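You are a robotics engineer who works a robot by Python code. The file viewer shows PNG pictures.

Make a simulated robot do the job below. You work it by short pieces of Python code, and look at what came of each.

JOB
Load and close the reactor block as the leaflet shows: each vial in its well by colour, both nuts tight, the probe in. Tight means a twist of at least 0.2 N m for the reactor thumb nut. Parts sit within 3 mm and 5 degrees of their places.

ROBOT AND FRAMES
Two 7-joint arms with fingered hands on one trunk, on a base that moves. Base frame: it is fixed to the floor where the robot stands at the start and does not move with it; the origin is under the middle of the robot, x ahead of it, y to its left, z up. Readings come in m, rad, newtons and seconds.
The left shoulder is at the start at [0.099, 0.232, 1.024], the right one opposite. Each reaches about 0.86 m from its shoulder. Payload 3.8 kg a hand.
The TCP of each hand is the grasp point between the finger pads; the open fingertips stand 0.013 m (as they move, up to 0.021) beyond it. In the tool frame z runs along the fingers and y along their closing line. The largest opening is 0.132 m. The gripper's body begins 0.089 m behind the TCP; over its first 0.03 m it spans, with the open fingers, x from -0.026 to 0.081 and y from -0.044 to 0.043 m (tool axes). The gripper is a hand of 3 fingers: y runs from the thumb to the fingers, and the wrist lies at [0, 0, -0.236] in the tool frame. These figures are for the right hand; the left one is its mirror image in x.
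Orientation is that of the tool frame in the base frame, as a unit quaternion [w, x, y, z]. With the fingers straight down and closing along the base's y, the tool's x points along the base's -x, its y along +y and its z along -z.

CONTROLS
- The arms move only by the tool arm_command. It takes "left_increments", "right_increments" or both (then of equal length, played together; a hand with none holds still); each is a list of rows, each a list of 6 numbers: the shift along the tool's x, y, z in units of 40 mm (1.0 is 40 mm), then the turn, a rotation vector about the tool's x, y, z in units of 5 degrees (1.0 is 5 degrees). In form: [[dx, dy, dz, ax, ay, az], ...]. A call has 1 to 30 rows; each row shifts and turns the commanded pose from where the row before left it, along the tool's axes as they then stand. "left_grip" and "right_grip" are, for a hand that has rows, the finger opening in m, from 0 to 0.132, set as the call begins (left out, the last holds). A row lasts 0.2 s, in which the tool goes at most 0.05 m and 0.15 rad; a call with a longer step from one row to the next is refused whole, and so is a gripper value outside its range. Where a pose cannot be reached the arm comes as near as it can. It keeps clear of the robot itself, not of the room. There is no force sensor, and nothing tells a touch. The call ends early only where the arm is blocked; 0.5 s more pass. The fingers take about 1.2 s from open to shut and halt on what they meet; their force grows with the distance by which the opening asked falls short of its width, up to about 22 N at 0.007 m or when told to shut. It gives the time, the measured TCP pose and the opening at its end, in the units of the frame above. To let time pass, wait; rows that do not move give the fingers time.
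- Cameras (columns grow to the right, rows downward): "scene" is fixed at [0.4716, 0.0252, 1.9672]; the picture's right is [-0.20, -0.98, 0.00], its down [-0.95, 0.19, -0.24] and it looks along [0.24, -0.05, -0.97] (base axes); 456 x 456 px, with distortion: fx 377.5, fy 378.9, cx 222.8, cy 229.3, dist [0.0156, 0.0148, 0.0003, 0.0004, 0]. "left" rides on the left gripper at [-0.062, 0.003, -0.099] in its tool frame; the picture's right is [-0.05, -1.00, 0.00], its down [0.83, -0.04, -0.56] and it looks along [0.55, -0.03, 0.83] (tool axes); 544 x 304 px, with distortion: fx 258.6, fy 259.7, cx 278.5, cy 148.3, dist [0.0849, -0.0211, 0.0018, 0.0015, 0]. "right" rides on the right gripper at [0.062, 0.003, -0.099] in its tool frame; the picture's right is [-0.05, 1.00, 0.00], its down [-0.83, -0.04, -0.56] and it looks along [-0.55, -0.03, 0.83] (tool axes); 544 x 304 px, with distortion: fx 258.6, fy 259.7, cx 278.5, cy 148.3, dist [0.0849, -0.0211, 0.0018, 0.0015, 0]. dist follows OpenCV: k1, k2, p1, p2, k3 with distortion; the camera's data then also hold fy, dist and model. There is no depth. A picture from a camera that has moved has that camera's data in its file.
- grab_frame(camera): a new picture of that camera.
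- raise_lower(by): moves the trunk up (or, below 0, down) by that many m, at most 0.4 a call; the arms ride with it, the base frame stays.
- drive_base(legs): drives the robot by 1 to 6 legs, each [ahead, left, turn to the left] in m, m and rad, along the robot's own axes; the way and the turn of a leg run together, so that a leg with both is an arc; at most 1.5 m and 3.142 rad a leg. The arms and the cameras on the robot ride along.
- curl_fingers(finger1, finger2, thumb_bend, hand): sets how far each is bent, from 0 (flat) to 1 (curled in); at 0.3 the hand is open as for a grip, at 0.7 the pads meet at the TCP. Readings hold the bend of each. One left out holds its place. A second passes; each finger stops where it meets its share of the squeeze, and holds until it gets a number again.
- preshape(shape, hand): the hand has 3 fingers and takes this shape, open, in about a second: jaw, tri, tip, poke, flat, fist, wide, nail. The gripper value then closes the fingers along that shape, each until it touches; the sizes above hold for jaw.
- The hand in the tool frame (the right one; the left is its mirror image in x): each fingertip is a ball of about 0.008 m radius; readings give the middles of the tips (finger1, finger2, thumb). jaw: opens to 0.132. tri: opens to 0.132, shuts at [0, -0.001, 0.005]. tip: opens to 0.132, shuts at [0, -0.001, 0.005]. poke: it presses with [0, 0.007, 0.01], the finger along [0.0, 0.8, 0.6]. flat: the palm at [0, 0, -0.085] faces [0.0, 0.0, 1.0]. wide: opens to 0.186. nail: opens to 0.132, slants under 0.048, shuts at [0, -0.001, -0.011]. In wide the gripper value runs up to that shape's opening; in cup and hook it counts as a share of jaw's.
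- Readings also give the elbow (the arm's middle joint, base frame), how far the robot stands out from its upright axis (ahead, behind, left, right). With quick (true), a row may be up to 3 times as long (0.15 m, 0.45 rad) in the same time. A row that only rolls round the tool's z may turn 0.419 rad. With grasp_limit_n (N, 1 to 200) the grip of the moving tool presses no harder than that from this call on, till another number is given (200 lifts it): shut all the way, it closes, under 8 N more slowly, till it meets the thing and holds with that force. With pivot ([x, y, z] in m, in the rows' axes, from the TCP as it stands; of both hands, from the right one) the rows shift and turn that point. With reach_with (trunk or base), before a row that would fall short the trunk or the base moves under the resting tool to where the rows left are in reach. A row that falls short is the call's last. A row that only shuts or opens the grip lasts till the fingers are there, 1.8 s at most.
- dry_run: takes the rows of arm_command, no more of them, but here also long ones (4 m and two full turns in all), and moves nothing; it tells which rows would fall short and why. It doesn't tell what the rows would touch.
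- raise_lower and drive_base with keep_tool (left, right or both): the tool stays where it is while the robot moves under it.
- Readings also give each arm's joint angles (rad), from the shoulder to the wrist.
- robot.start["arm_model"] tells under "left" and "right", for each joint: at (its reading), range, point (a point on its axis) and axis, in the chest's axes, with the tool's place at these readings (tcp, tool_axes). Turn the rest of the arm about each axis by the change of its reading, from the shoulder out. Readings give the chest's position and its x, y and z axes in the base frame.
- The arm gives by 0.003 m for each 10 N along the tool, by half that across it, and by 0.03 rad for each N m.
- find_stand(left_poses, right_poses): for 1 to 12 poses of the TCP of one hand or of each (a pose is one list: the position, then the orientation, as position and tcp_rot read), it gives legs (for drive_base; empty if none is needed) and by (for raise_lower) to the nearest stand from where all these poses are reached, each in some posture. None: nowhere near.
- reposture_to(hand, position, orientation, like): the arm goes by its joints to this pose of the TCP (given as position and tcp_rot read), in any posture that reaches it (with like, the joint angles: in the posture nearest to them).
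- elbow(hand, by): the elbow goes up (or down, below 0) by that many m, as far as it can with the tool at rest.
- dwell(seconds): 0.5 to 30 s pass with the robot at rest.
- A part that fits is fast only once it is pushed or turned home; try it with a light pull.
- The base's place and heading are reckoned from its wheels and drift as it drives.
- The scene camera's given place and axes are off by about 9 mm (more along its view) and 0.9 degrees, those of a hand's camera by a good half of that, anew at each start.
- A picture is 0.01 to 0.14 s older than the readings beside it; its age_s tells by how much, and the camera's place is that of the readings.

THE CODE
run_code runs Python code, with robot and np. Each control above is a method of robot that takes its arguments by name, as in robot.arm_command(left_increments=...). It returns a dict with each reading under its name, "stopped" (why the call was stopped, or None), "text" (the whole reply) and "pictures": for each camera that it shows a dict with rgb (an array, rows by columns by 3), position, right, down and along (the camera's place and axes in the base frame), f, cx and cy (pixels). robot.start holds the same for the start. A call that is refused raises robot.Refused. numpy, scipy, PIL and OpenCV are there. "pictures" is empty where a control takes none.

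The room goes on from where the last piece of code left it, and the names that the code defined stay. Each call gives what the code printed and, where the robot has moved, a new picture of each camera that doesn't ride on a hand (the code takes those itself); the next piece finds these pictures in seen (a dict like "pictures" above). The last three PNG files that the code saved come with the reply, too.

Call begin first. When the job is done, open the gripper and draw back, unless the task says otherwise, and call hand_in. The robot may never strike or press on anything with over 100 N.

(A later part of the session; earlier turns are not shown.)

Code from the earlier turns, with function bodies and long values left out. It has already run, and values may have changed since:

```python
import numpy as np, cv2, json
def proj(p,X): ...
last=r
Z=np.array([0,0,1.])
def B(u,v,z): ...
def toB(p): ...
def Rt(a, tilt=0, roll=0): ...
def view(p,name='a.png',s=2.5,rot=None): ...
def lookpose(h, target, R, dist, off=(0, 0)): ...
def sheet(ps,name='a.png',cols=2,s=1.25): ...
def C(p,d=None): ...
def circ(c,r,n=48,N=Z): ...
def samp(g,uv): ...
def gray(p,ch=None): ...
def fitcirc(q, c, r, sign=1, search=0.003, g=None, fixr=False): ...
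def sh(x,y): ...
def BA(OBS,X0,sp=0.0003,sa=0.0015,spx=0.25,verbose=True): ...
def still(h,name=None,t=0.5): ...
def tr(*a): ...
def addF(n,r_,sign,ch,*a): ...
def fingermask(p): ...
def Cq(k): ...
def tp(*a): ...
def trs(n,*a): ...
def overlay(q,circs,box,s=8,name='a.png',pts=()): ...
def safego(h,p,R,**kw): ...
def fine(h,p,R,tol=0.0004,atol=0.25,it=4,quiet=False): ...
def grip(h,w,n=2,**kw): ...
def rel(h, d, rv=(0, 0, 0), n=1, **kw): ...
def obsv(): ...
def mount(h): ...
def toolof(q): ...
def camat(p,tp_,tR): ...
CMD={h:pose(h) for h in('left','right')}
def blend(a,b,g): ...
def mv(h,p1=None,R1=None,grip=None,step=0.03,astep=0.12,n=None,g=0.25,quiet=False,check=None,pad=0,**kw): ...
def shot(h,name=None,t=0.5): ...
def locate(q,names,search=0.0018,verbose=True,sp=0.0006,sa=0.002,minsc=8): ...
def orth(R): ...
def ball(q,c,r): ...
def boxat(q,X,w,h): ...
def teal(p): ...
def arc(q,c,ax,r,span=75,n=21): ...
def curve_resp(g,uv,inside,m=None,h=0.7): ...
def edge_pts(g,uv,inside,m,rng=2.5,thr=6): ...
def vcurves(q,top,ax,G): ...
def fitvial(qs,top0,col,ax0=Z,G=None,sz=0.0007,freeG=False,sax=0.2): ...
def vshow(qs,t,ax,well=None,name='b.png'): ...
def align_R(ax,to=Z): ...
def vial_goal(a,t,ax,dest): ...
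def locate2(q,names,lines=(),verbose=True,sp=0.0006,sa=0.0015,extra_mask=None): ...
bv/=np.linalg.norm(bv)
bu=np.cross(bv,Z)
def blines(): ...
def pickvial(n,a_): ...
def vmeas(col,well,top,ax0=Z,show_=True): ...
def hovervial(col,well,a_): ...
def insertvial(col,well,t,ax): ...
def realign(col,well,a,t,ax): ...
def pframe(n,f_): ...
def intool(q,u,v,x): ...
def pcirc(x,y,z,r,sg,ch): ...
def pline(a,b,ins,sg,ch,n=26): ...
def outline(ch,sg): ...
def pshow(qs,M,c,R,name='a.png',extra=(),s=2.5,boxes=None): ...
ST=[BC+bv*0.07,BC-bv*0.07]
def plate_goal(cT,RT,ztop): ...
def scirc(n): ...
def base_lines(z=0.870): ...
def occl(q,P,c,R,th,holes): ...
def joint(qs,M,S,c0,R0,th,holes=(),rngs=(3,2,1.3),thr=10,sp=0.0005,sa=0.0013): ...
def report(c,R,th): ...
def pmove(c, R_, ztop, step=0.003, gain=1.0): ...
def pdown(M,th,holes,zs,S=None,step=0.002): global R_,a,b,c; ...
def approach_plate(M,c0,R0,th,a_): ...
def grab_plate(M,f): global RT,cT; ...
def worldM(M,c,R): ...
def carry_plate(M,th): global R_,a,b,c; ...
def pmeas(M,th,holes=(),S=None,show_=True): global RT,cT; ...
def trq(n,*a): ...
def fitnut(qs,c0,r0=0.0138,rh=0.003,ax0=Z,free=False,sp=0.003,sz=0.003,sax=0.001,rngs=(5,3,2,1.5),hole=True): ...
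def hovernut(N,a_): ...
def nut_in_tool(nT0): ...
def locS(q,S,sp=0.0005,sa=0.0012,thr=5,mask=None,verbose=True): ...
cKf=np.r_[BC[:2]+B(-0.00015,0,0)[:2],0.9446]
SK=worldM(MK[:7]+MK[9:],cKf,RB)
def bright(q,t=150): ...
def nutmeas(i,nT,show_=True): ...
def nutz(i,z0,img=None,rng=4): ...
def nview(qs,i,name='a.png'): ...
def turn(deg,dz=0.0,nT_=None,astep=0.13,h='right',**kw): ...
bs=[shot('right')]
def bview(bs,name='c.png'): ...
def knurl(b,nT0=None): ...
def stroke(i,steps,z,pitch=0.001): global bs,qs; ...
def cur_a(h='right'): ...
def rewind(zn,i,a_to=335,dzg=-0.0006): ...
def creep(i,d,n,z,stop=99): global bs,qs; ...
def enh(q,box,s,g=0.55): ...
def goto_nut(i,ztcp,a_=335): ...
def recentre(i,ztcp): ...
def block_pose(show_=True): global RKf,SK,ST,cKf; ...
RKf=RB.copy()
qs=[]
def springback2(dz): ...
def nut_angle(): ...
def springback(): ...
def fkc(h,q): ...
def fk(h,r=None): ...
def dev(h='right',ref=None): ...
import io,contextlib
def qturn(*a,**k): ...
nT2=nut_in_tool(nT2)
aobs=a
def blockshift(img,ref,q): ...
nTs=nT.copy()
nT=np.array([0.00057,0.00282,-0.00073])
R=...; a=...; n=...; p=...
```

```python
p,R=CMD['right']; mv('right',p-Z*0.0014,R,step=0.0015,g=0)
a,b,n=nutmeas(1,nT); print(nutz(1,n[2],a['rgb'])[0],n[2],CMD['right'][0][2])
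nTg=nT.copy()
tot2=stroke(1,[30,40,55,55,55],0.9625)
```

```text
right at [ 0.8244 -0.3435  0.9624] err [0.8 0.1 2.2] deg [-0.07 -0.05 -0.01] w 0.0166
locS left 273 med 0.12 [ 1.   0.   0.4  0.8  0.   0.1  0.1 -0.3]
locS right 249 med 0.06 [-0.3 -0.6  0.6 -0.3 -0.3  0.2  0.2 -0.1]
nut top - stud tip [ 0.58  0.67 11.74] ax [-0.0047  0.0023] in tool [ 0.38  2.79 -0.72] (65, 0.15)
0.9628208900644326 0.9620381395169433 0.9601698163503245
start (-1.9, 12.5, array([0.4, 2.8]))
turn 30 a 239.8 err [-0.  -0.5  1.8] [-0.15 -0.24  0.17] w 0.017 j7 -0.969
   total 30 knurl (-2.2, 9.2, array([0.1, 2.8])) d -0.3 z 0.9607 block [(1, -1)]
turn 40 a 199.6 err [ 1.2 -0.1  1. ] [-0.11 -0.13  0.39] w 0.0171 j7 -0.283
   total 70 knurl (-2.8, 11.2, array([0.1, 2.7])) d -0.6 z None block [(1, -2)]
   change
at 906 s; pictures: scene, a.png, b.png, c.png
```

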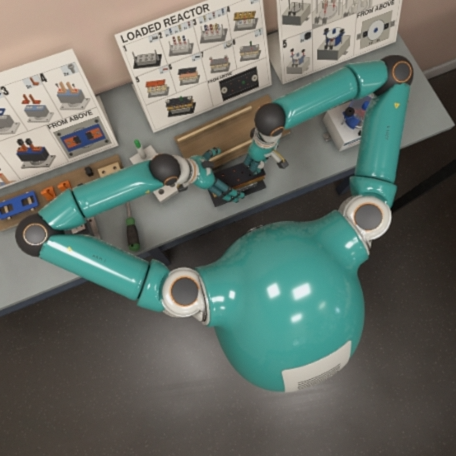

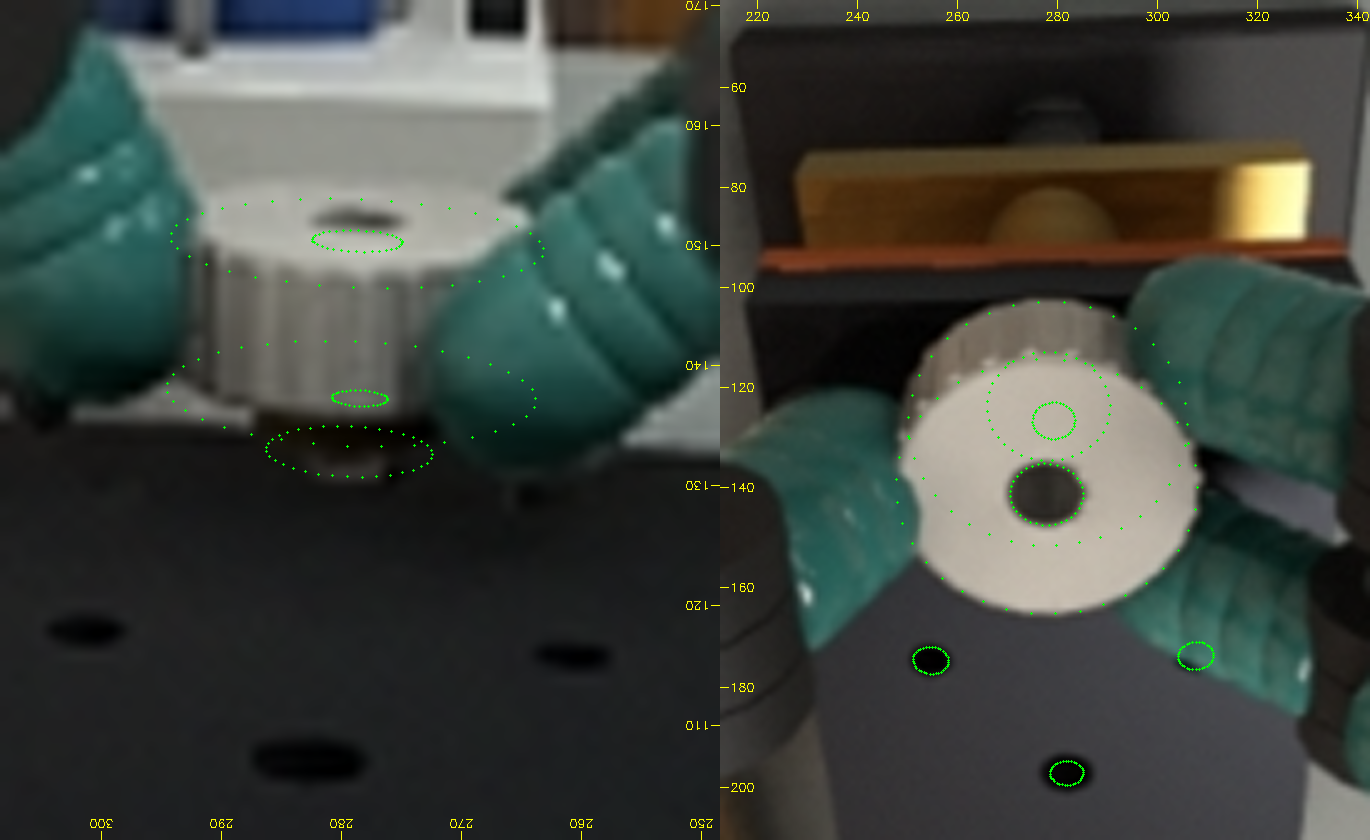

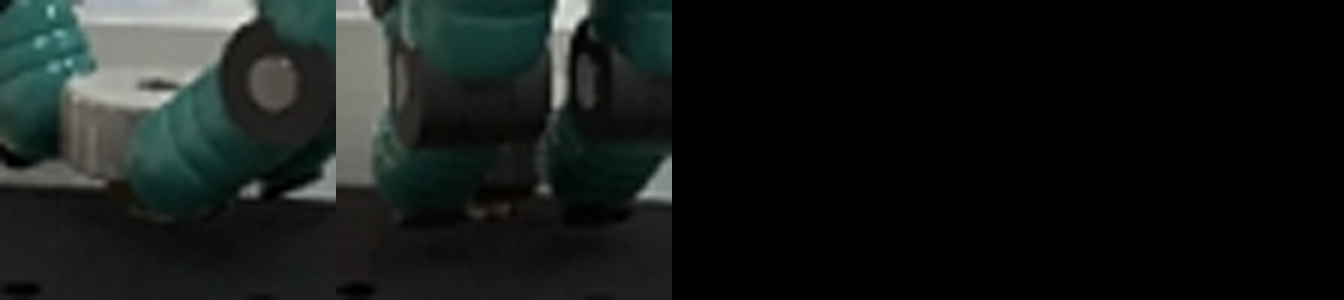

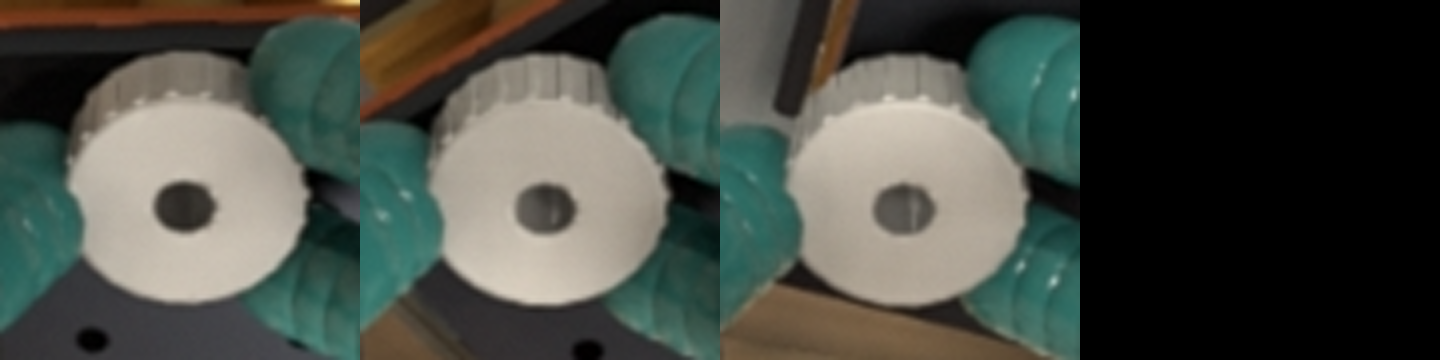

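```python
def obs(i,z0):
    q=shot('left'); q0=dict(aobs); q0['rgb']=q['rgb']
    try: q2=locS(q0,SK,sp=0.0007,sa=0.0012,verbose=False)
    except Exception: q2=q0
    d=toB(q2['position']-aobs['position'])*1e3
    g=gray(q2,(.6,0,.4)); m=teal(q2); z=z0
    for r_ in(4,2):
        c=np.r_[ST[i][:2],z-0.0105]; P=arc(q2,c,Z,0.013,65,31); uv=proj(q2,P)
        e,nn,ok=edge_pts(g,uv,proj(q2,c+Z*0.005)[0],m,r_,15)
        if ok.sum()<6: return None,q2,d
        dz=((proj(q2,P+Z*0.001)-uv)*nn).sum(1); z+=0.001*np.median((((e-uv)*nn).sum(1)/dz)[ok])
    return round(float(z),4),q2,d
def stroke2(i,steps,z,pitch=0.001,lim=2.5):
    global qs,bs
    b=shot('right'); qs=[];bs=[b]; k0=knurl(b,nTg); tot=0; ok=True
    for d in steps:
        qturn(d,-pitch*d/360); tot+=d; dv=dev()[0]
        b=shot('right'); k=knurl(b,nTg); z_,q,sft=obs(i,z); qs.append(q); bs.append(b)
        dk=(k[0]-k0[0]+7.5)%15-7.5; k0=k
        print('   total',tot,'a',round(cur_a()),'knurl',k,'d',round(dk,1),'z',z_,'obs',np.round(sft,1),'dev',np.round(dv,1))
        if abs(dk)>lim or np.abs(sft).max()>2: print('   change'); ok=False; break
    nview(qs,i,'b.png'); bview(bs); return tot,ok
tot2+=stroke2(1,[55,55,55],0.9622)[0]
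```

```text
total 55 a 145 knurl (-3.0, 15.1, array([-0.3,  2.7])) d -0.3 z None obs [-0.1 -0.9  0.2] dev [-0.1 -1.4  0.3 -3.6 -1.7  6.4]
   total 110 a 90 knurl (-2.7, 12.4, array([-0.1,  3. ])) d 0.3 z 0.963 obs [-0.2 -0.8  0.3] dev [-1.4 -0.1 -1.5 -4.5  2.4  3.6]
   total 165 a 35 knurl (-2.6, 13.6, array([-0.1,  3.3])) d 0.1 z 0.9626 obs [-0.4 -0.8  0.4] dev [-0.4  1.9 -1.4 -4.7  0.6  9. ]
at 916 s; pictures: scene, b.png, c.png
```

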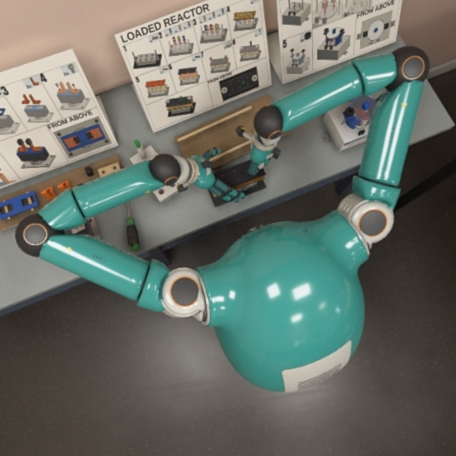

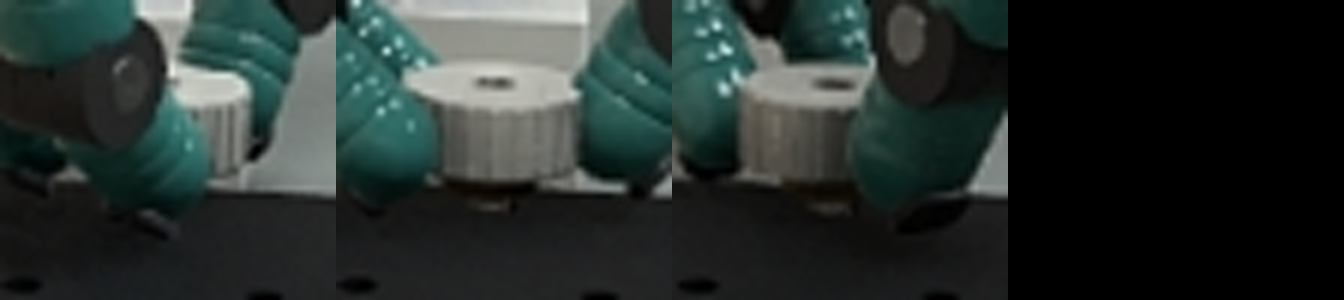

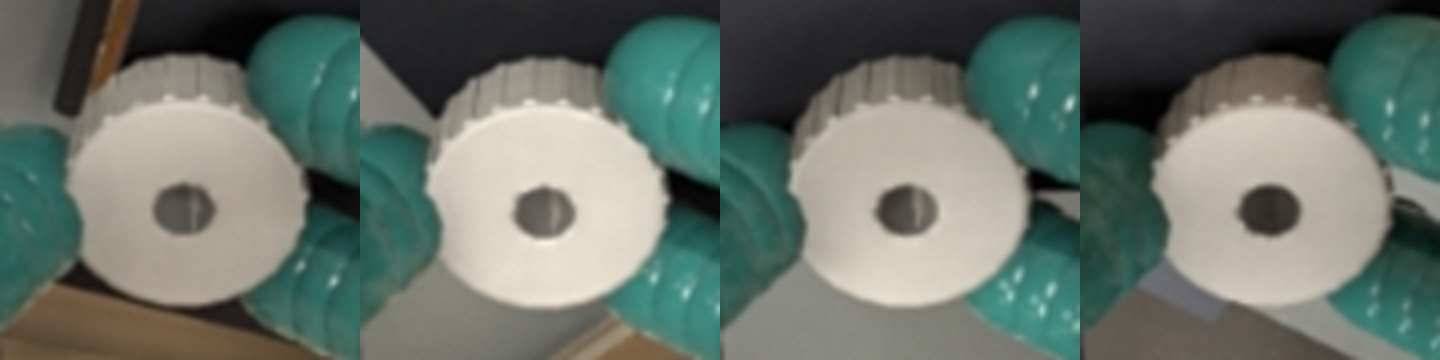

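```python
nT=nTs.copy()
def centre(i,ztcp):
    # put the open hand on the nut axis using the hand camera on the lid
    for it in range(2):
        b=shot('right'); b=locS(b,SK,verbose=False); tp_,tR=toolof(b); nn=nT*[1,1,0]
        e=np.r_[(ST[i]-tR@nn)[:2],ztcp]-tp_
        if np.linalg.norm(e[:2])<0.0007 and abs(e[2])<0.0008: break
        p,R=CMD['right']; xb=toB(tR[:,0]); Rn=Rt(np.degrees(np.arctan2(xb[1],xb[0])))
        CMD['right']=(tp_,tR); mv('right',tp_+Z*0.003,Rn,g=0,quiet=True); mv('right',tp_+e,Rn,g=0,quiet=True)
    b=locS(shot('right'),SK,verbose=False); tp_,tR=toolof(b); CMD['right']=(tp_,tR)
    print('centred',np.round(toB(tp_+tR@nn-ST[i])[:2]*1e3,2),'z',round(tp_[2],4),'tilt',np.round(toB(tR[:,2])[:2]*1e3,1),'a',round(cur_a(),1))
rewind(0.9620,1)
z_,q,sft=obs(1,0.9622); print('nut z',z_,sft); nview([q],1,'a.png')
centre(1,0.9614)
grip('right',0.0,n=3,grasp_limit_n=14); nTg=nut_in_tool(np.array([0,0.003,-0.0005]))
t_,ok=stroke2(1,[65,55,55,70,55],0.962); tot2+=t_; print(tot2)
```

```text
grip 0.0378 [[0.0125, 0.0261, 0.0053], [-0.0119, 0.0271, 0.005], [0.0002, -0.0272, 0.0039]]
turn -300.07197299929805 a 335.0 err [ 0.5 -0.6  0.5] [ 0.23 -0.1   0.02] w 0.0379 j7 -2.573
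right at [ 0.8231 -0.3418  0.9614] err [0.6 0.2 0. ] deg [ 0.14  0.07 -0.25] w 0.0379
nut z 0.963 [-0.2864 -0.4423  0.3168]
centred [-0.11  0.18] z 0.9616 tilt [-3.1 -4.4] a 334.9
grip 0.018 [[0.0117, 0.0168, 0.0049], [-0.0119, 0.0148, 0.0049], [-0.0002, -0.0174, 0.0043]]
nut in tool [ 0.05  2.67 -0.41] [-0.0208  0.0074 -0.9998] (65, 0.15)
   total 65 a 270 knurl (-5.5, 10.7, array([-0.3,  2.8])) d -2.6 z 0.9626 obs [-0.4 -0.3  0.4] dev [ 0.1  0.3  0.3 -0.5 -6.2 -1.8]
   change
300
at 936 s; pictures: scene, a.png, b.png, c.png
```

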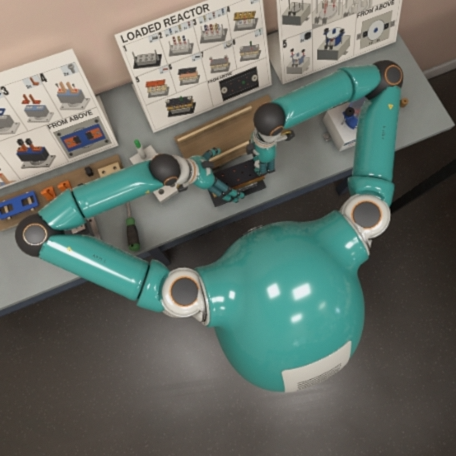

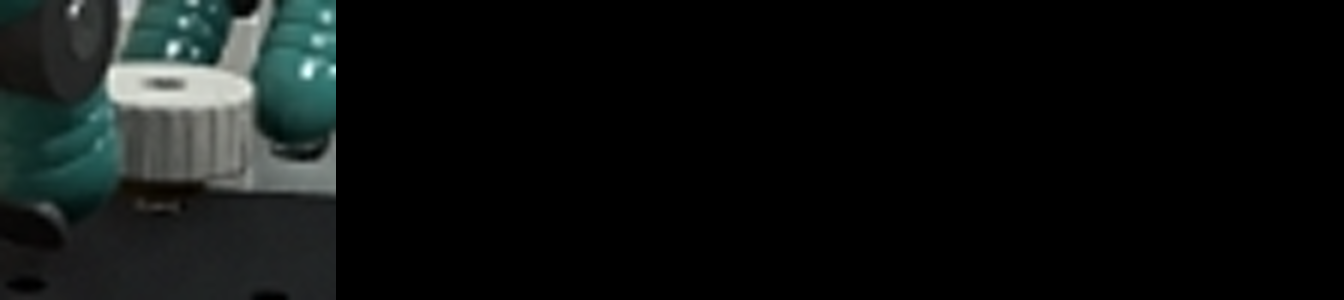

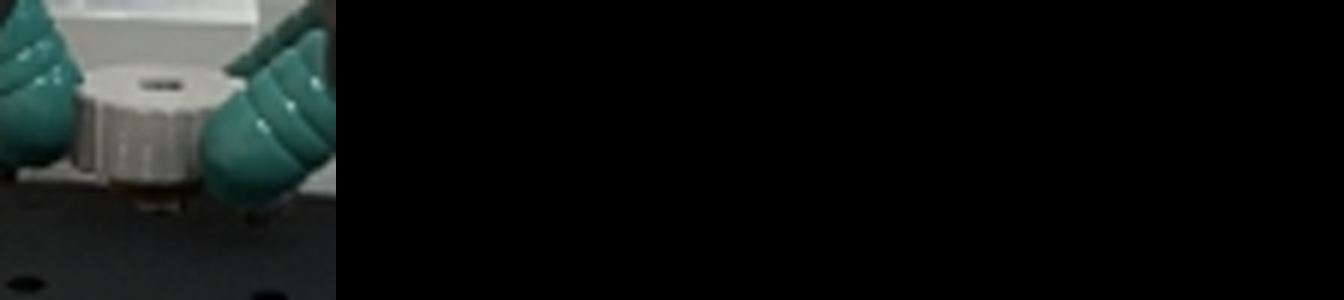

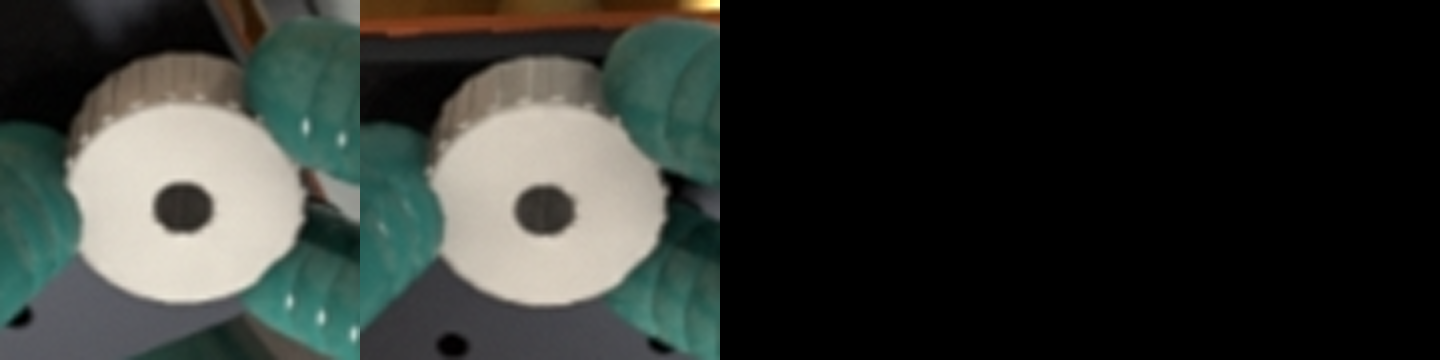

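```python
t_,ok=stroke2(1,[55,70,55,55],0.962,lim=4); tot2+=t_; print(tot2)
def cycle(i,zn,steps=(65,60,60,60,55)):
    global nTg,tot2
    with contextlib.redirect_stdout(io.StringIO()): rewind(zn,i)
    z_,q,sft=obs(i,zn); print('nut z',z_,np.round(sft,1))
    centre(i,zn-0.0003)
    with contextlib.redirect_stdout(io.StringIO()):
        grip('right',0.0,n=3,grasp_limit_n=14); nTg=nut_in_tool(np.array([0,0.003,-0.0005]))
    print('nut in tool',np.round(nTg*1e3,2))
    t_,ok=stroke2(i,steps,zn,lim=4); tot2+=t_; print('total',tot2); return ok
if ok: ok=cycle(1,0.9613)
```

```text
total 55 a 215 knurl (-5.8, 7.6, array([-0.2,  2.8])) d -0.1 z 0.9605 obs [-0.2 -0.4  0.2] dev [-1.2  0.3 -0.1 -3.9 -3.6  8.7]
   total 125 a 145 knurl (-7.3, 16.2, array([0. , 3.2])) d -1.5 z None obs [-0.1 -0.5  0.1] dev [-0.5 -0.4 -0.2 -8.1 -2.1  6.2]
   total 180 a 90 knurl (7.1, 10.5, array([-0. ,  3.2])) d -0.6 z 0.9621 obs [-0.1 -0.6  0.2] dev [-1.8  0.2  0.5  0.5  0.9  0.8]
   total 235 a 35 knurl (7.3, 16.4, array([0.1, 3.1])) d 0.2 z 0.9617 obs [ 0.  -0.7  0.1] dev [-1.1  1.3  0.1  1.7 -1.7  4.1]
535
nut z 0.9621 [-0.3 -0.5  0.3]
centred [-0.39 -0.31] z 0.9613 tilt [-1.5  1.3] a 335.0
nut in tool [ 0.56  2.66 -0.29]
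   total 65 a 270 knurl (2.2, 10.6, array([-0.2,  2.7])) d -5.7 z 0.9617 obs [-0.4 -0.3  0.3] dev [-0.3 -0.5  0.3  3.3 -2.6  7.9]
   change
total 600
at 966 s; pictures: scene, b.png, c.png
```

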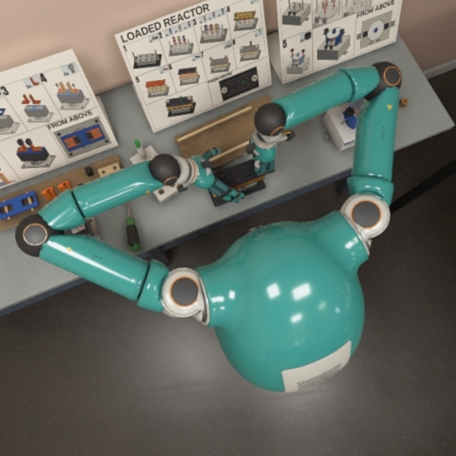

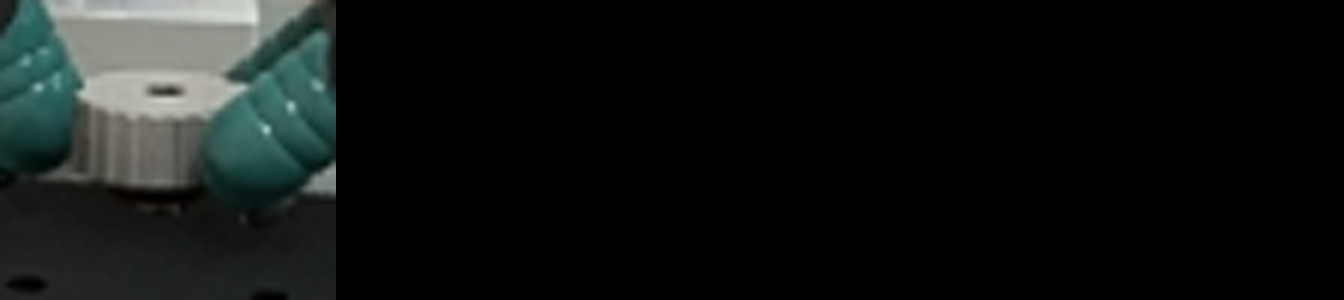

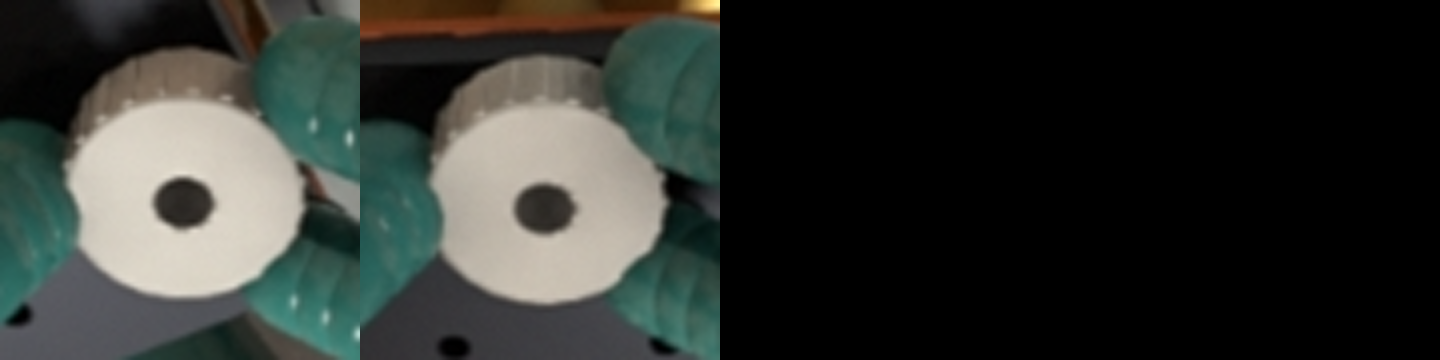

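```python
t_,ok=stroke2(1,[60,60,60,55],0.9613,lim=4); tot2+=t_; print(tot2)
def cycle(i,zn,steps=(65,60,60,60,55)):
    global nTg,tot2
    with contextlib.redirect_stdout(io.StringIO()): rewind(zn,i)
    z_,q,sft=obs(i,zn); print('nut z',z_,np.round(sft,1))
    centre(i,max(zn-0.0001,0.9598))
    with contextlib.redirect_stdout(io.StringIO()):
        grip('right',0.0,n=3,grasp_limit_n=14); nTg=nut_in_tool(np.array([0,0.003,-0.0005]))
    print('nut in tool',np.round(nTg*1e3,2))
    t_,ok=stroke2(i,steps[:1],zn,lim=7.4); tot2+=t_
    if ok and len(steps)>1: t_,ok=stroke2(i,steps[1:],zn,lim=4); tot2+=t_
    print('total',tot2); return ok
if ok: ok=cycle(1,0.9606)
```

```text
total 60 a 210 knurl (0.8, 9.3, array([0. , 3.2])) d -1.3 z None obs [-0.2 -0.3  0.1] dev [-2.1  1.4  0.1 -6.3 -6.8  6. ]
   total 120 a 150 knurl (-0.6, 18.1, array([0.1, 3.3])) d -1.4 z None obs [-0.1 -0.3  0.1] dev [-0.3  0.6  0.  -2.7 -5.6  8.1]
   total 180 a 90 knurl (-1.1, 15.6, array([0.4, 3.4])) d -0.5 z 0.9612 obs [ 0.2 -0.5  0.1] dev [ 0.3  0.5 -0.3 -8.1  2.5  7.6]
   total 235 a 35 knurl (-1.1, 17.7, array([0.2, 2.6])) d 0.0 z 0.9609 obs [-0.1 -0.7  0.1] dev [-0.7  1.1  0.7  0.9  2.6  8.4]
835
nut z 0.9613 [-0.3 -0.5  0.2]
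centred [-0.19 -0.37] z 0.9602 tilt [4.2 6.9] a 334.8
nut in tool [ 0.19  2.46 -0.28]
   total 65 a 270 knurl (7.3, 11.0, array([-0.3,  2.8])) d -6.7 z 0.9609 obs [-0.3 -0.4  0.2] dev [-0.3  0.8 -0.6 -1.   4.5  2.2]
   total 60 a 210 knurl (5.2, 9.0, array([-0.2,  3.3])) d -2.0 z None obs [-0.2 -0.3  0.1] dev [-1.5  1.1 -0.5  1.2  4.7  2.2]
   total 120 a 150 knurl (2.5, 15.8, array([-0.3,  3.8])) d -2.7 z None obs [ 0.1 -0.   0.1] dev [ 1.1 -1.8  0.3  2.3 -0.9  0.3]
   total 180 a 90 knurl (2.1, 15.2, array([0.1, 3.7])) d -0.4 z 0.9605 obs [ 0.1 -0.3  0. ] dev [-0.  -0.7  0.1  1.1 -3.3  1.6]
   total 235 a 35 knurl (2.2, 17.7, array([0.2, 3.1])) d 0.1 z 0.9602 obs [-0.  -0.4  0. ] dev [-1.1  0.2 -0.  -5.5 -3.2  3.7]
total 1135
at 1011 s; pictures: scene, b.png, c.png
```

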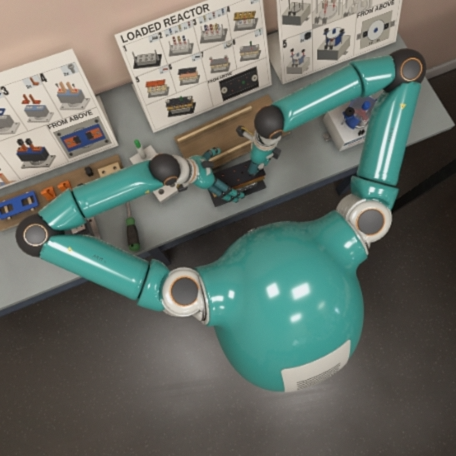

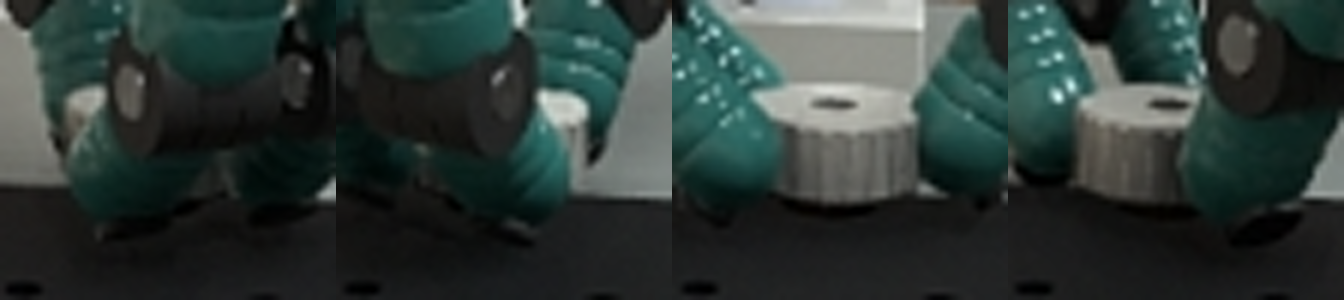

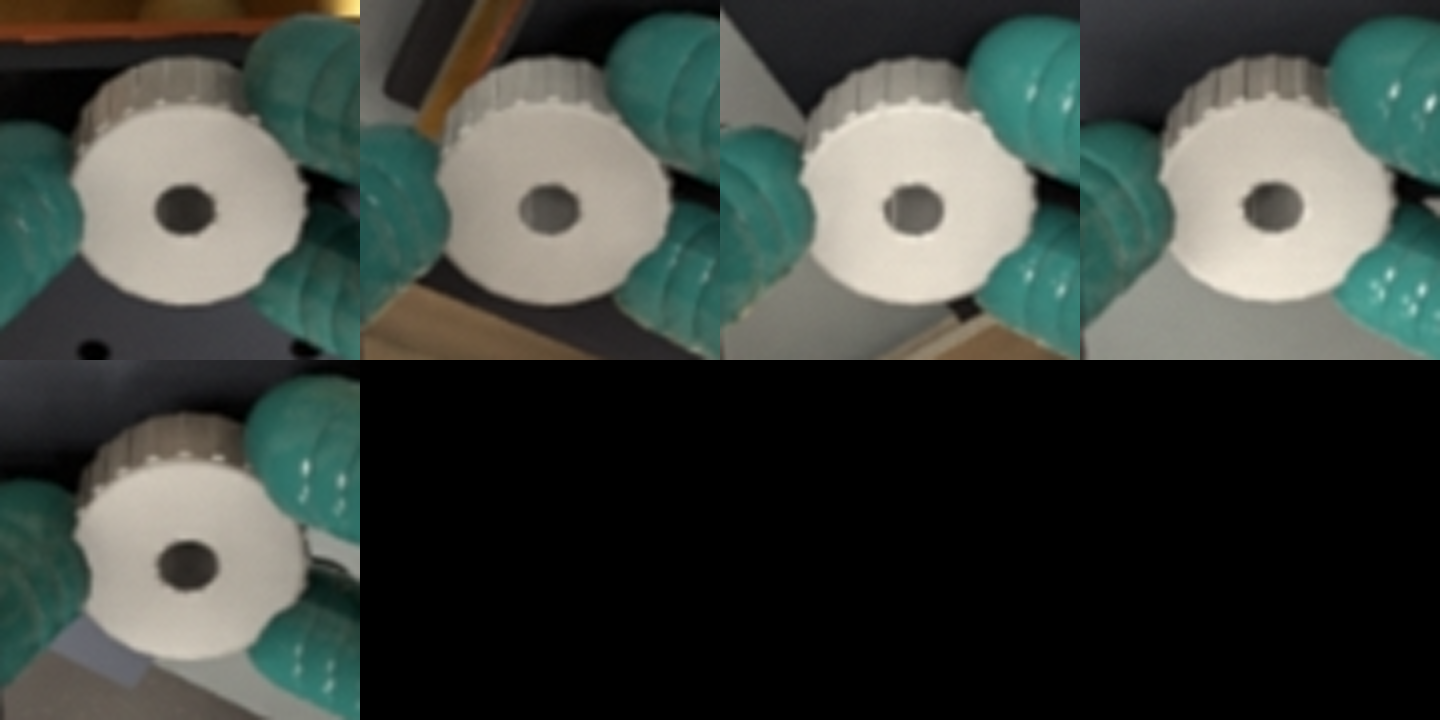

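```python
ok=cycle(1,0.9600,steps=(35,30,30,30,30,30,30,30,30,25))
```

```text
nut z 0.9603 [-0.3 -0.5  0.2]
centred [-0.29 -0.43] z 0.9605 tilt [ 3.6 -6. ] a 335.3
nut in tool [ 0.72  2.81 -0.26]
   total 35 a 300 knurl (4.5, 6.4, array([0.7, 2.5])) d 1.1 z 0.9603 obs [-0.4 -0.4  0.2] dev [ 1.2  0.7  0.6 -7.3 -1.3  6.6]
   total 30 a 270 knurl (4.8, 13.4, array([0.6, 2.9])) d 0.2 z 0.9601 obs [-0.3 -0.2  0.2] dev [-0.4  0.2  0.3 -4.1 -2.3  5.9]
   total 60 a 240 knurl (5.5, 9.1, array([0.7, 2.9])) d 0.7 z 0.9598 obs [-0.2 -0.2  0.2] dev [-0.8 -0.5  0.5 -5.2 -2.3  2.2]
   total 90 a 210 knurl (5.6, 8.3, array([0.6, 3. ])) d 0.1 z None obs [-0.1 -0.3  0.1] dev [ 0.1  0.3  0.5 -4.9  3.4  8.8]
   total 120 a 180 knurl (5.6, 14.9, array([0.6, 3.1])) d 0.0 z None obs [-0.2 -0.2  0.1] dev [ 0.3  1.9 -0.  -1.6  5.5  5.2]
   total 150 a 150 knurl (5.2, 16.3, array([0.8, 3.4])) d -0.4 z None obs [-0.1 -0.1  0.2] dev [-0.5  0.4 -0.5  0.7  3.   2.2]
   total 180 a 120 knurl (5.3, 18.2, array([0.8, 3.2])) d 0.1 z 0.9599 obs [-0.2 -0.4  0.1] dev [-0.7 -0.  -0.4  0.4  4.5  3.8]
   total 210 a 90 knurl (5.5, 13.8, array([0.9, 3.2])) d 0.2 z 0.9598 obs [-0.2 -0.3  0.1] dev [-1.6  0.4  1.7  2.5  0.3  0.6]
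   total 240 a 60 knurl (5.7, 22.0, array([1. , 3.2])) d 0.2 z 0.9597 obs [-0.2 -0.5  0.2] dev [-2.2  1.2  0.4  5.3 -6.6  1.3]
   total 265 a 35 knurl (6.2, 19.9, array([1.1, 2.6])) d 0.5 z 0.9596 obs [-0.3 -0.8  0.1] dev [-1.2 -0.3 -0.5 -0.6 -5.2  3. ]
total 1435
at 1050 s; pictures: scene, b.png, c.png
```

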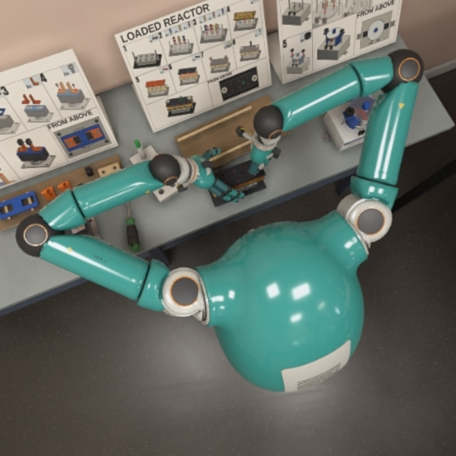

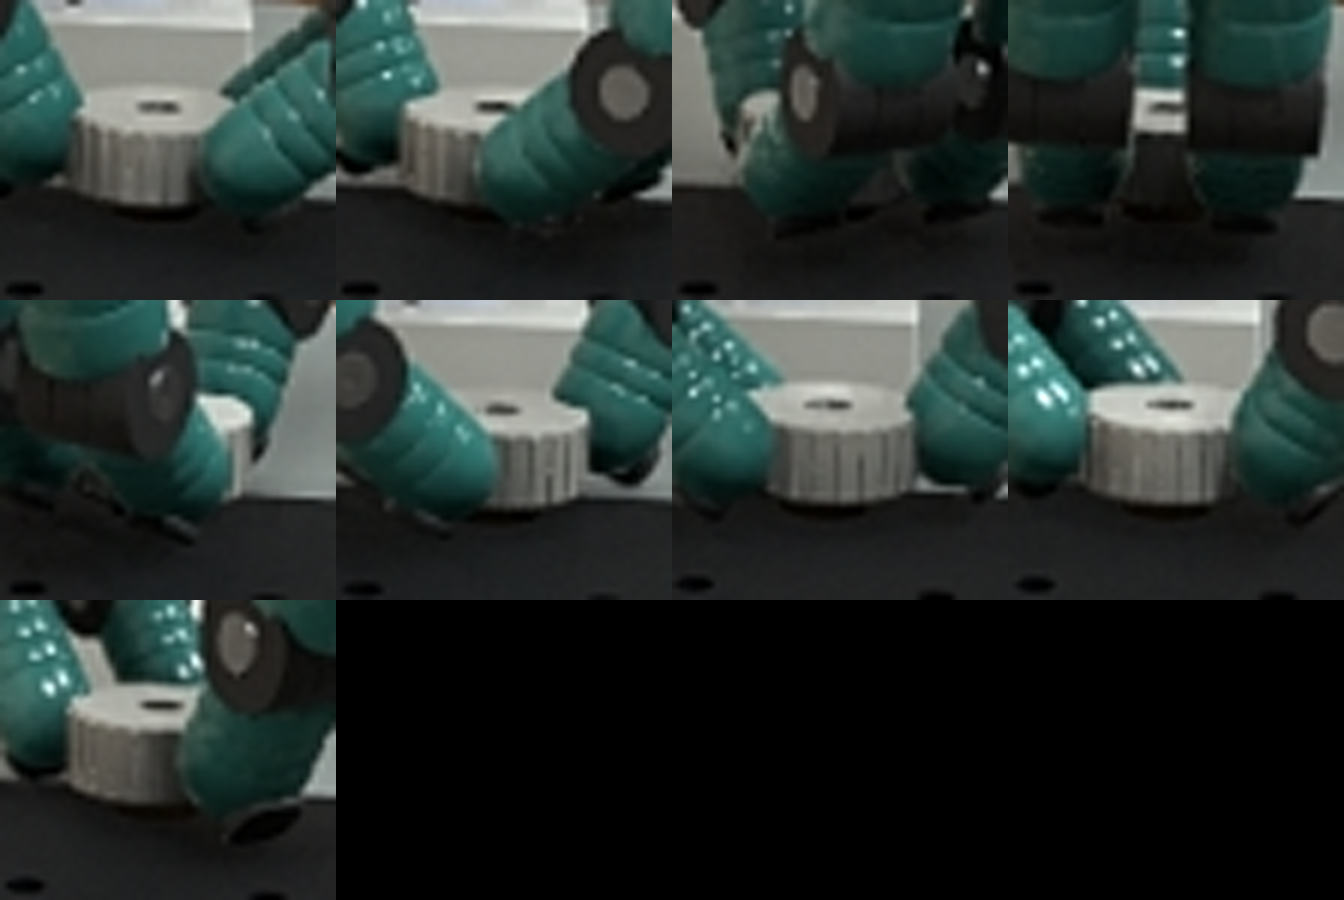

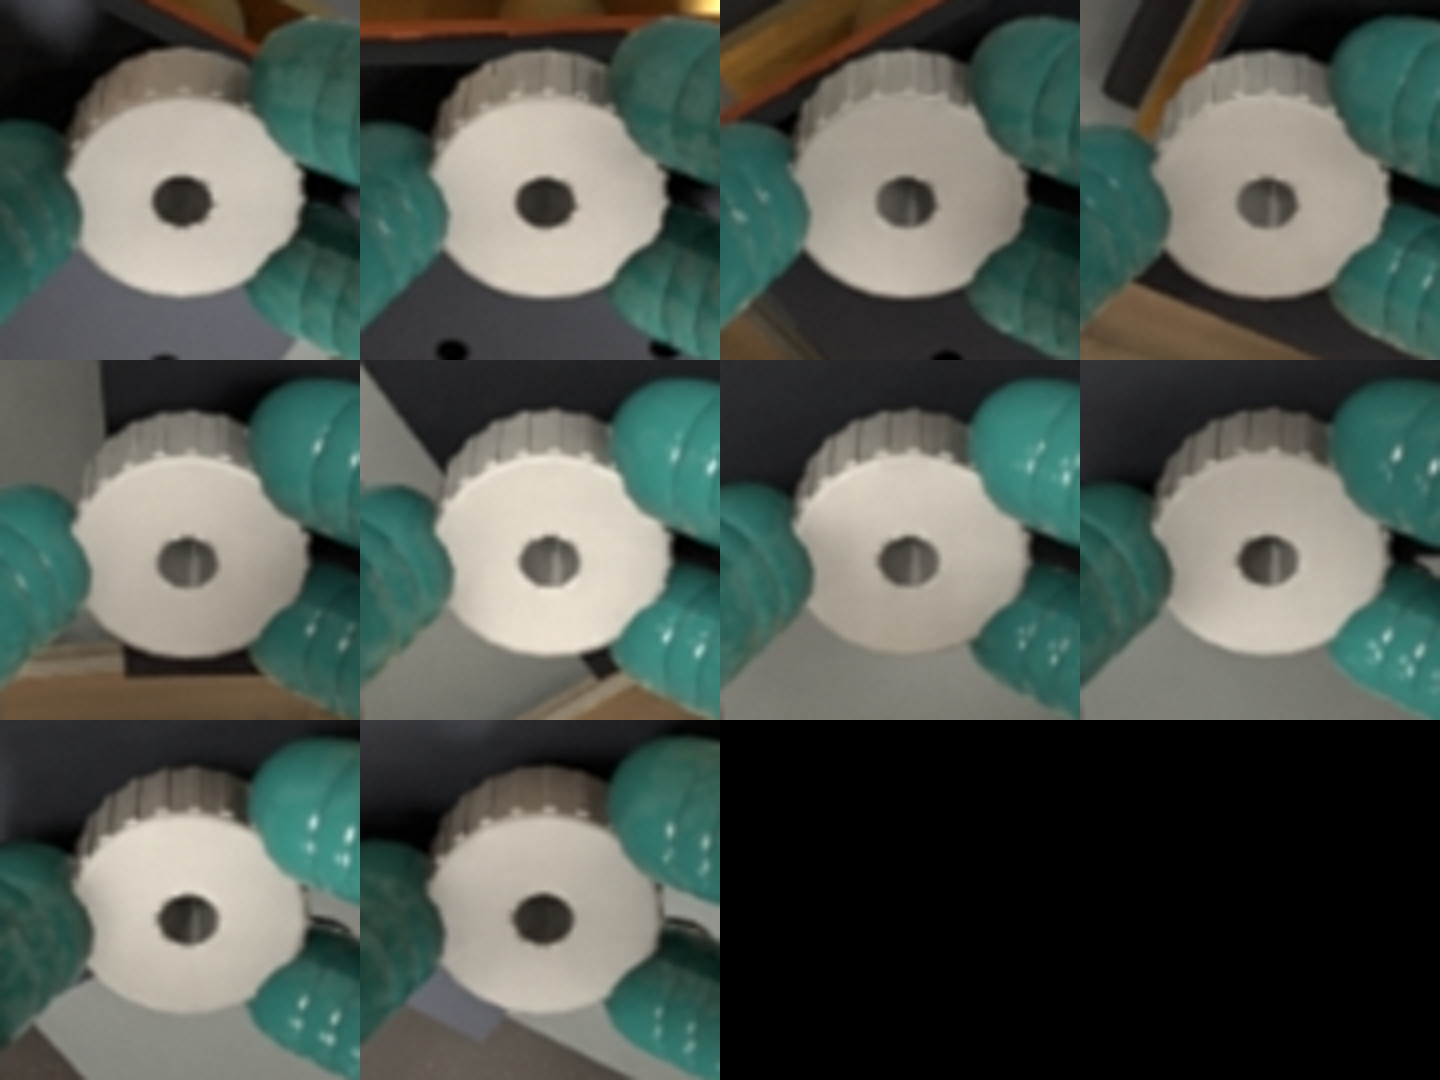

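```python
LOG=[]
def creep2(i,d,n,stop=99,z=0.959,dz=0.0):
    global qs,bs,tot2
    b=shot('right'); qs=[];bs=[b]; k0=knurl(b,nTg); print('start',k0,np.round(dev()[0],1)); tot=0; lag=0
    for _ in range(n):
        qturn(d,dz); tot+=d; dv,dm=dev()
        b=shot('right'); k=knurl(b,nTg); z_,q,sft=obs(i,z); qs.append(q); bs.append(b); dv2=dev()[0]
        dk=(k[0]-k0[0]+10.5)%15-10.5; k0=k; lag-=dk; LOG.append((i,tot2+tot,lag,dv,dm,dv2))
        print('  tot',tot,'a',round(cur_a()),'kn',k,'d',round(dk,1),'lag',round(lag,1),'z',z_,'obs',np.round(sft,1),'dev',np.round(dv,1),'yaw',round(dm[5],1),round(dv2[5],1),'bend',last['right_bend'])
        if lag>stop or np.abs(sft).max()>2: print('   stop'); break
    nview(qs,i,'b.png'); bview(bs); tot2+=tot-lag; return tot,lag
with contextlib.redirect_stdout(io.StringIO()): rewind(0.9604,1)
centre(1,0.9598)
grip('right',0.0,n=3,grasp_limit_n=200); nTg=nut_in_tool(np.array([0,0.003,-0.0005]))
print(creep2(1,12,16,stop=12),tot2)
```

```text
centred [0.8  0.21] z 0.9604 tilt [7.9 4. ] a 335.0
grip 0.0157 [[0.0121, 0.0167, 0.0044], [-0.0119, 0.0173, 0.0047], [0.0005, -0.0146, 0.0042]]
nut in tool [0.15 4.   0.05] [-0.0285  0.0035 -0.9996] (63, 0.2)
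start (6.4, 13.5, array([0.1, 4. ])) [-0.1  1.1 -1.8 -1.6 -0.4  1.1]
  tot 12 a 323 kn (3.9, 13.2, array([-0.,  4.])) d -2.5 lag 2.5 z 0.9598 obs [-0.6 -0.7  0.2] dev [-0.   1.3 -0.7 -4.1 -0.1 -0.3] yaw -0.3 -2.8 bend [0.65, 0.65, 0.66]
  tot 24 a 311 kn (3.6, 9.4, array([0.1, 3.9])) d -0.3 lag 2.8 z 0.9599 obs [-0.4 -0.5  0.4] dev [-1.1  0.8 -0.5 -2.8 -0.3  6.5] yaw 5.0 6.7 bend [0.65, 0.65, 0.66]
  tot 36 a 299 kn (3.3, 11.4, array([0., 4.])) d -0.3 lag 3.1 z 0.9598 obs [-0.6 -0.6  0.3] dev [-0.7  1.6  0.1 -6.8  4.   1.9] yaw 0.3 -0.1 bend [0.65, 0.65, 0.66]
  tot 48 a 287 kn (2.9, 8.5, array([0.1, 3.8])) d -0.4 lag 3.5 z 0.9598 obs [-0.4 -0.6  0.3] dev [-0.7  2.   0.2 -2.5  2.7  3. ] yaw 4.8 3.0 bend [0.65, 0.65, 0.66]
  tot 60 a 275 kn (2.6, 9.2, array([0.2, 3.8])) d -0.3 lag 3.8 z 0.9597 obs [-0.4 -0.7  0.3] dev [-0.4  2.4  0.2 -3.3  7.5  0.8] yaw 3.0 2.5 bend [0.65, 0.65, 0.66]
  tot 72 a 263 kn (2.0, 16.7, array([0.1, 3.7])) d -0.6 lag 4.4 z 0.9596 obs [-0.4 -0.5  0.3] dev [ 0.1  1.8  0.4 -5.3  3.3  3.2] yaw 3.7 4.7 bend [0.65, 0.65, 0.66]
  tot 84 a 251 kn (2.1, 11.9, array([0.4, 3.6])) d 0.1 lag 4.3 z 0.9595 obs [-0.3 -0.7  0.3] dev [ 1.1  1.9 -0.3 -4.6  0.3  3.8] yaw 3.6 3.8 bend [0.65, 0.65, 0.66]
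  tot 96 a 239 kn (1.7, 8.6, array([0.3, 3.7])) d -0.4 lag 4.7 z 0.9594 obs [-0.7 -0.8  0.4] dev [ 0.2  0.9  0.7 -3.4  5.2  2. ] yaw 3.9 1.5 bend [0.65, 0.65, 0.66]
  tot 108 a 227 kn (0.4, 6.9, array([0.3, 3.6])) d -1.3 lag 6.0 z 0.9593 obs [-0.8 -0.8  0.3] dev [ 0.4  1.   0.8 -3.1 10.2 -2.5] yaw -0.7 -0.4 bend [0.65, 0.65, 0.66]
  tot 120 a 215 kn (-0.1, 8.6, array([0.4, 3.6])) d -0.5 lag 6.5 z None obs [-0.8 -0.8  0.4] dev [ 0.2  0.8  0.1 -3.4  5.3  0.2] yaw -0.7 0.6 bend [0.65, 0.65, 0.66]
  tot 132 a 203 kn (-1.3, 11.8, array([0.4, 3.5])) d -1.2 lag 7.7 z None obs [-1.6 -1.2  0.4] dev [ 1.6  1.  -0.5  1.5  7.7 -3. ] yaw -3.9 -2.4 bend [0.65, 0.65, 0.66]
  tot 144 a 191 kn (-1.9, 16.0, array([0.2, 3.6])) d -0.6 lag 8.3 z None obs [-1.7 -0.8  0.4] dev [ 1.6  1.3 -0.2  0.2  9.9 -3.6] yaw -5.0 -5.6 bend [0.65, 0.65, 0.66]
  tot 156 a 179 kn (-3.0, 16.6, array([0.2, 3.5])) d -1.1 lag 9.4 z None obs [-1.8 -1.2  0.4] dev [ 1.9  0.2  0.4  5.5  5.2 -6.8] yaw -6.2 -6.8 bend [0.65, 0.65, 0.66]
  tot 168 a 167 kn (-3.9, 16.2, array([0.2, 3.5])) d -0.9 lag 10.3 z None obs [-1.7 -1.3  0.2] dev [ 2.   0.6  0.1  6.8  4.3 -8.7] yaw -7.4 -8.7 bend [0.65, 0.65, 0.66]
  tot 180 a 155 kn (-5.2, 15.8, array([0.3, 3.8])) d -1.3 lag 11.6 z None obs [-1.7 -0.8  0.3] dev [ 2.7 -1.2 -0.2  7.1  6.2 -4.7] yaw -6.3 -6.7 bend [0.65, 0.64, 0.66]
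  tot 192 a 143 kn (6.7, 14.9, array([-0.1,  3.8])) d -3.1 lag 14.7 z None obs [-1.8 -1.3  0.2] dev [ 3.1 -1.9  0.1  2.3  7.2 -6.3] yaw -4.6 -3.5 bend [0.65, 0.64, 0.66]
   stop
(192, 14.700000000000005) 1612.3
at 1095 s; pictures: scene, b.png, c.png
```

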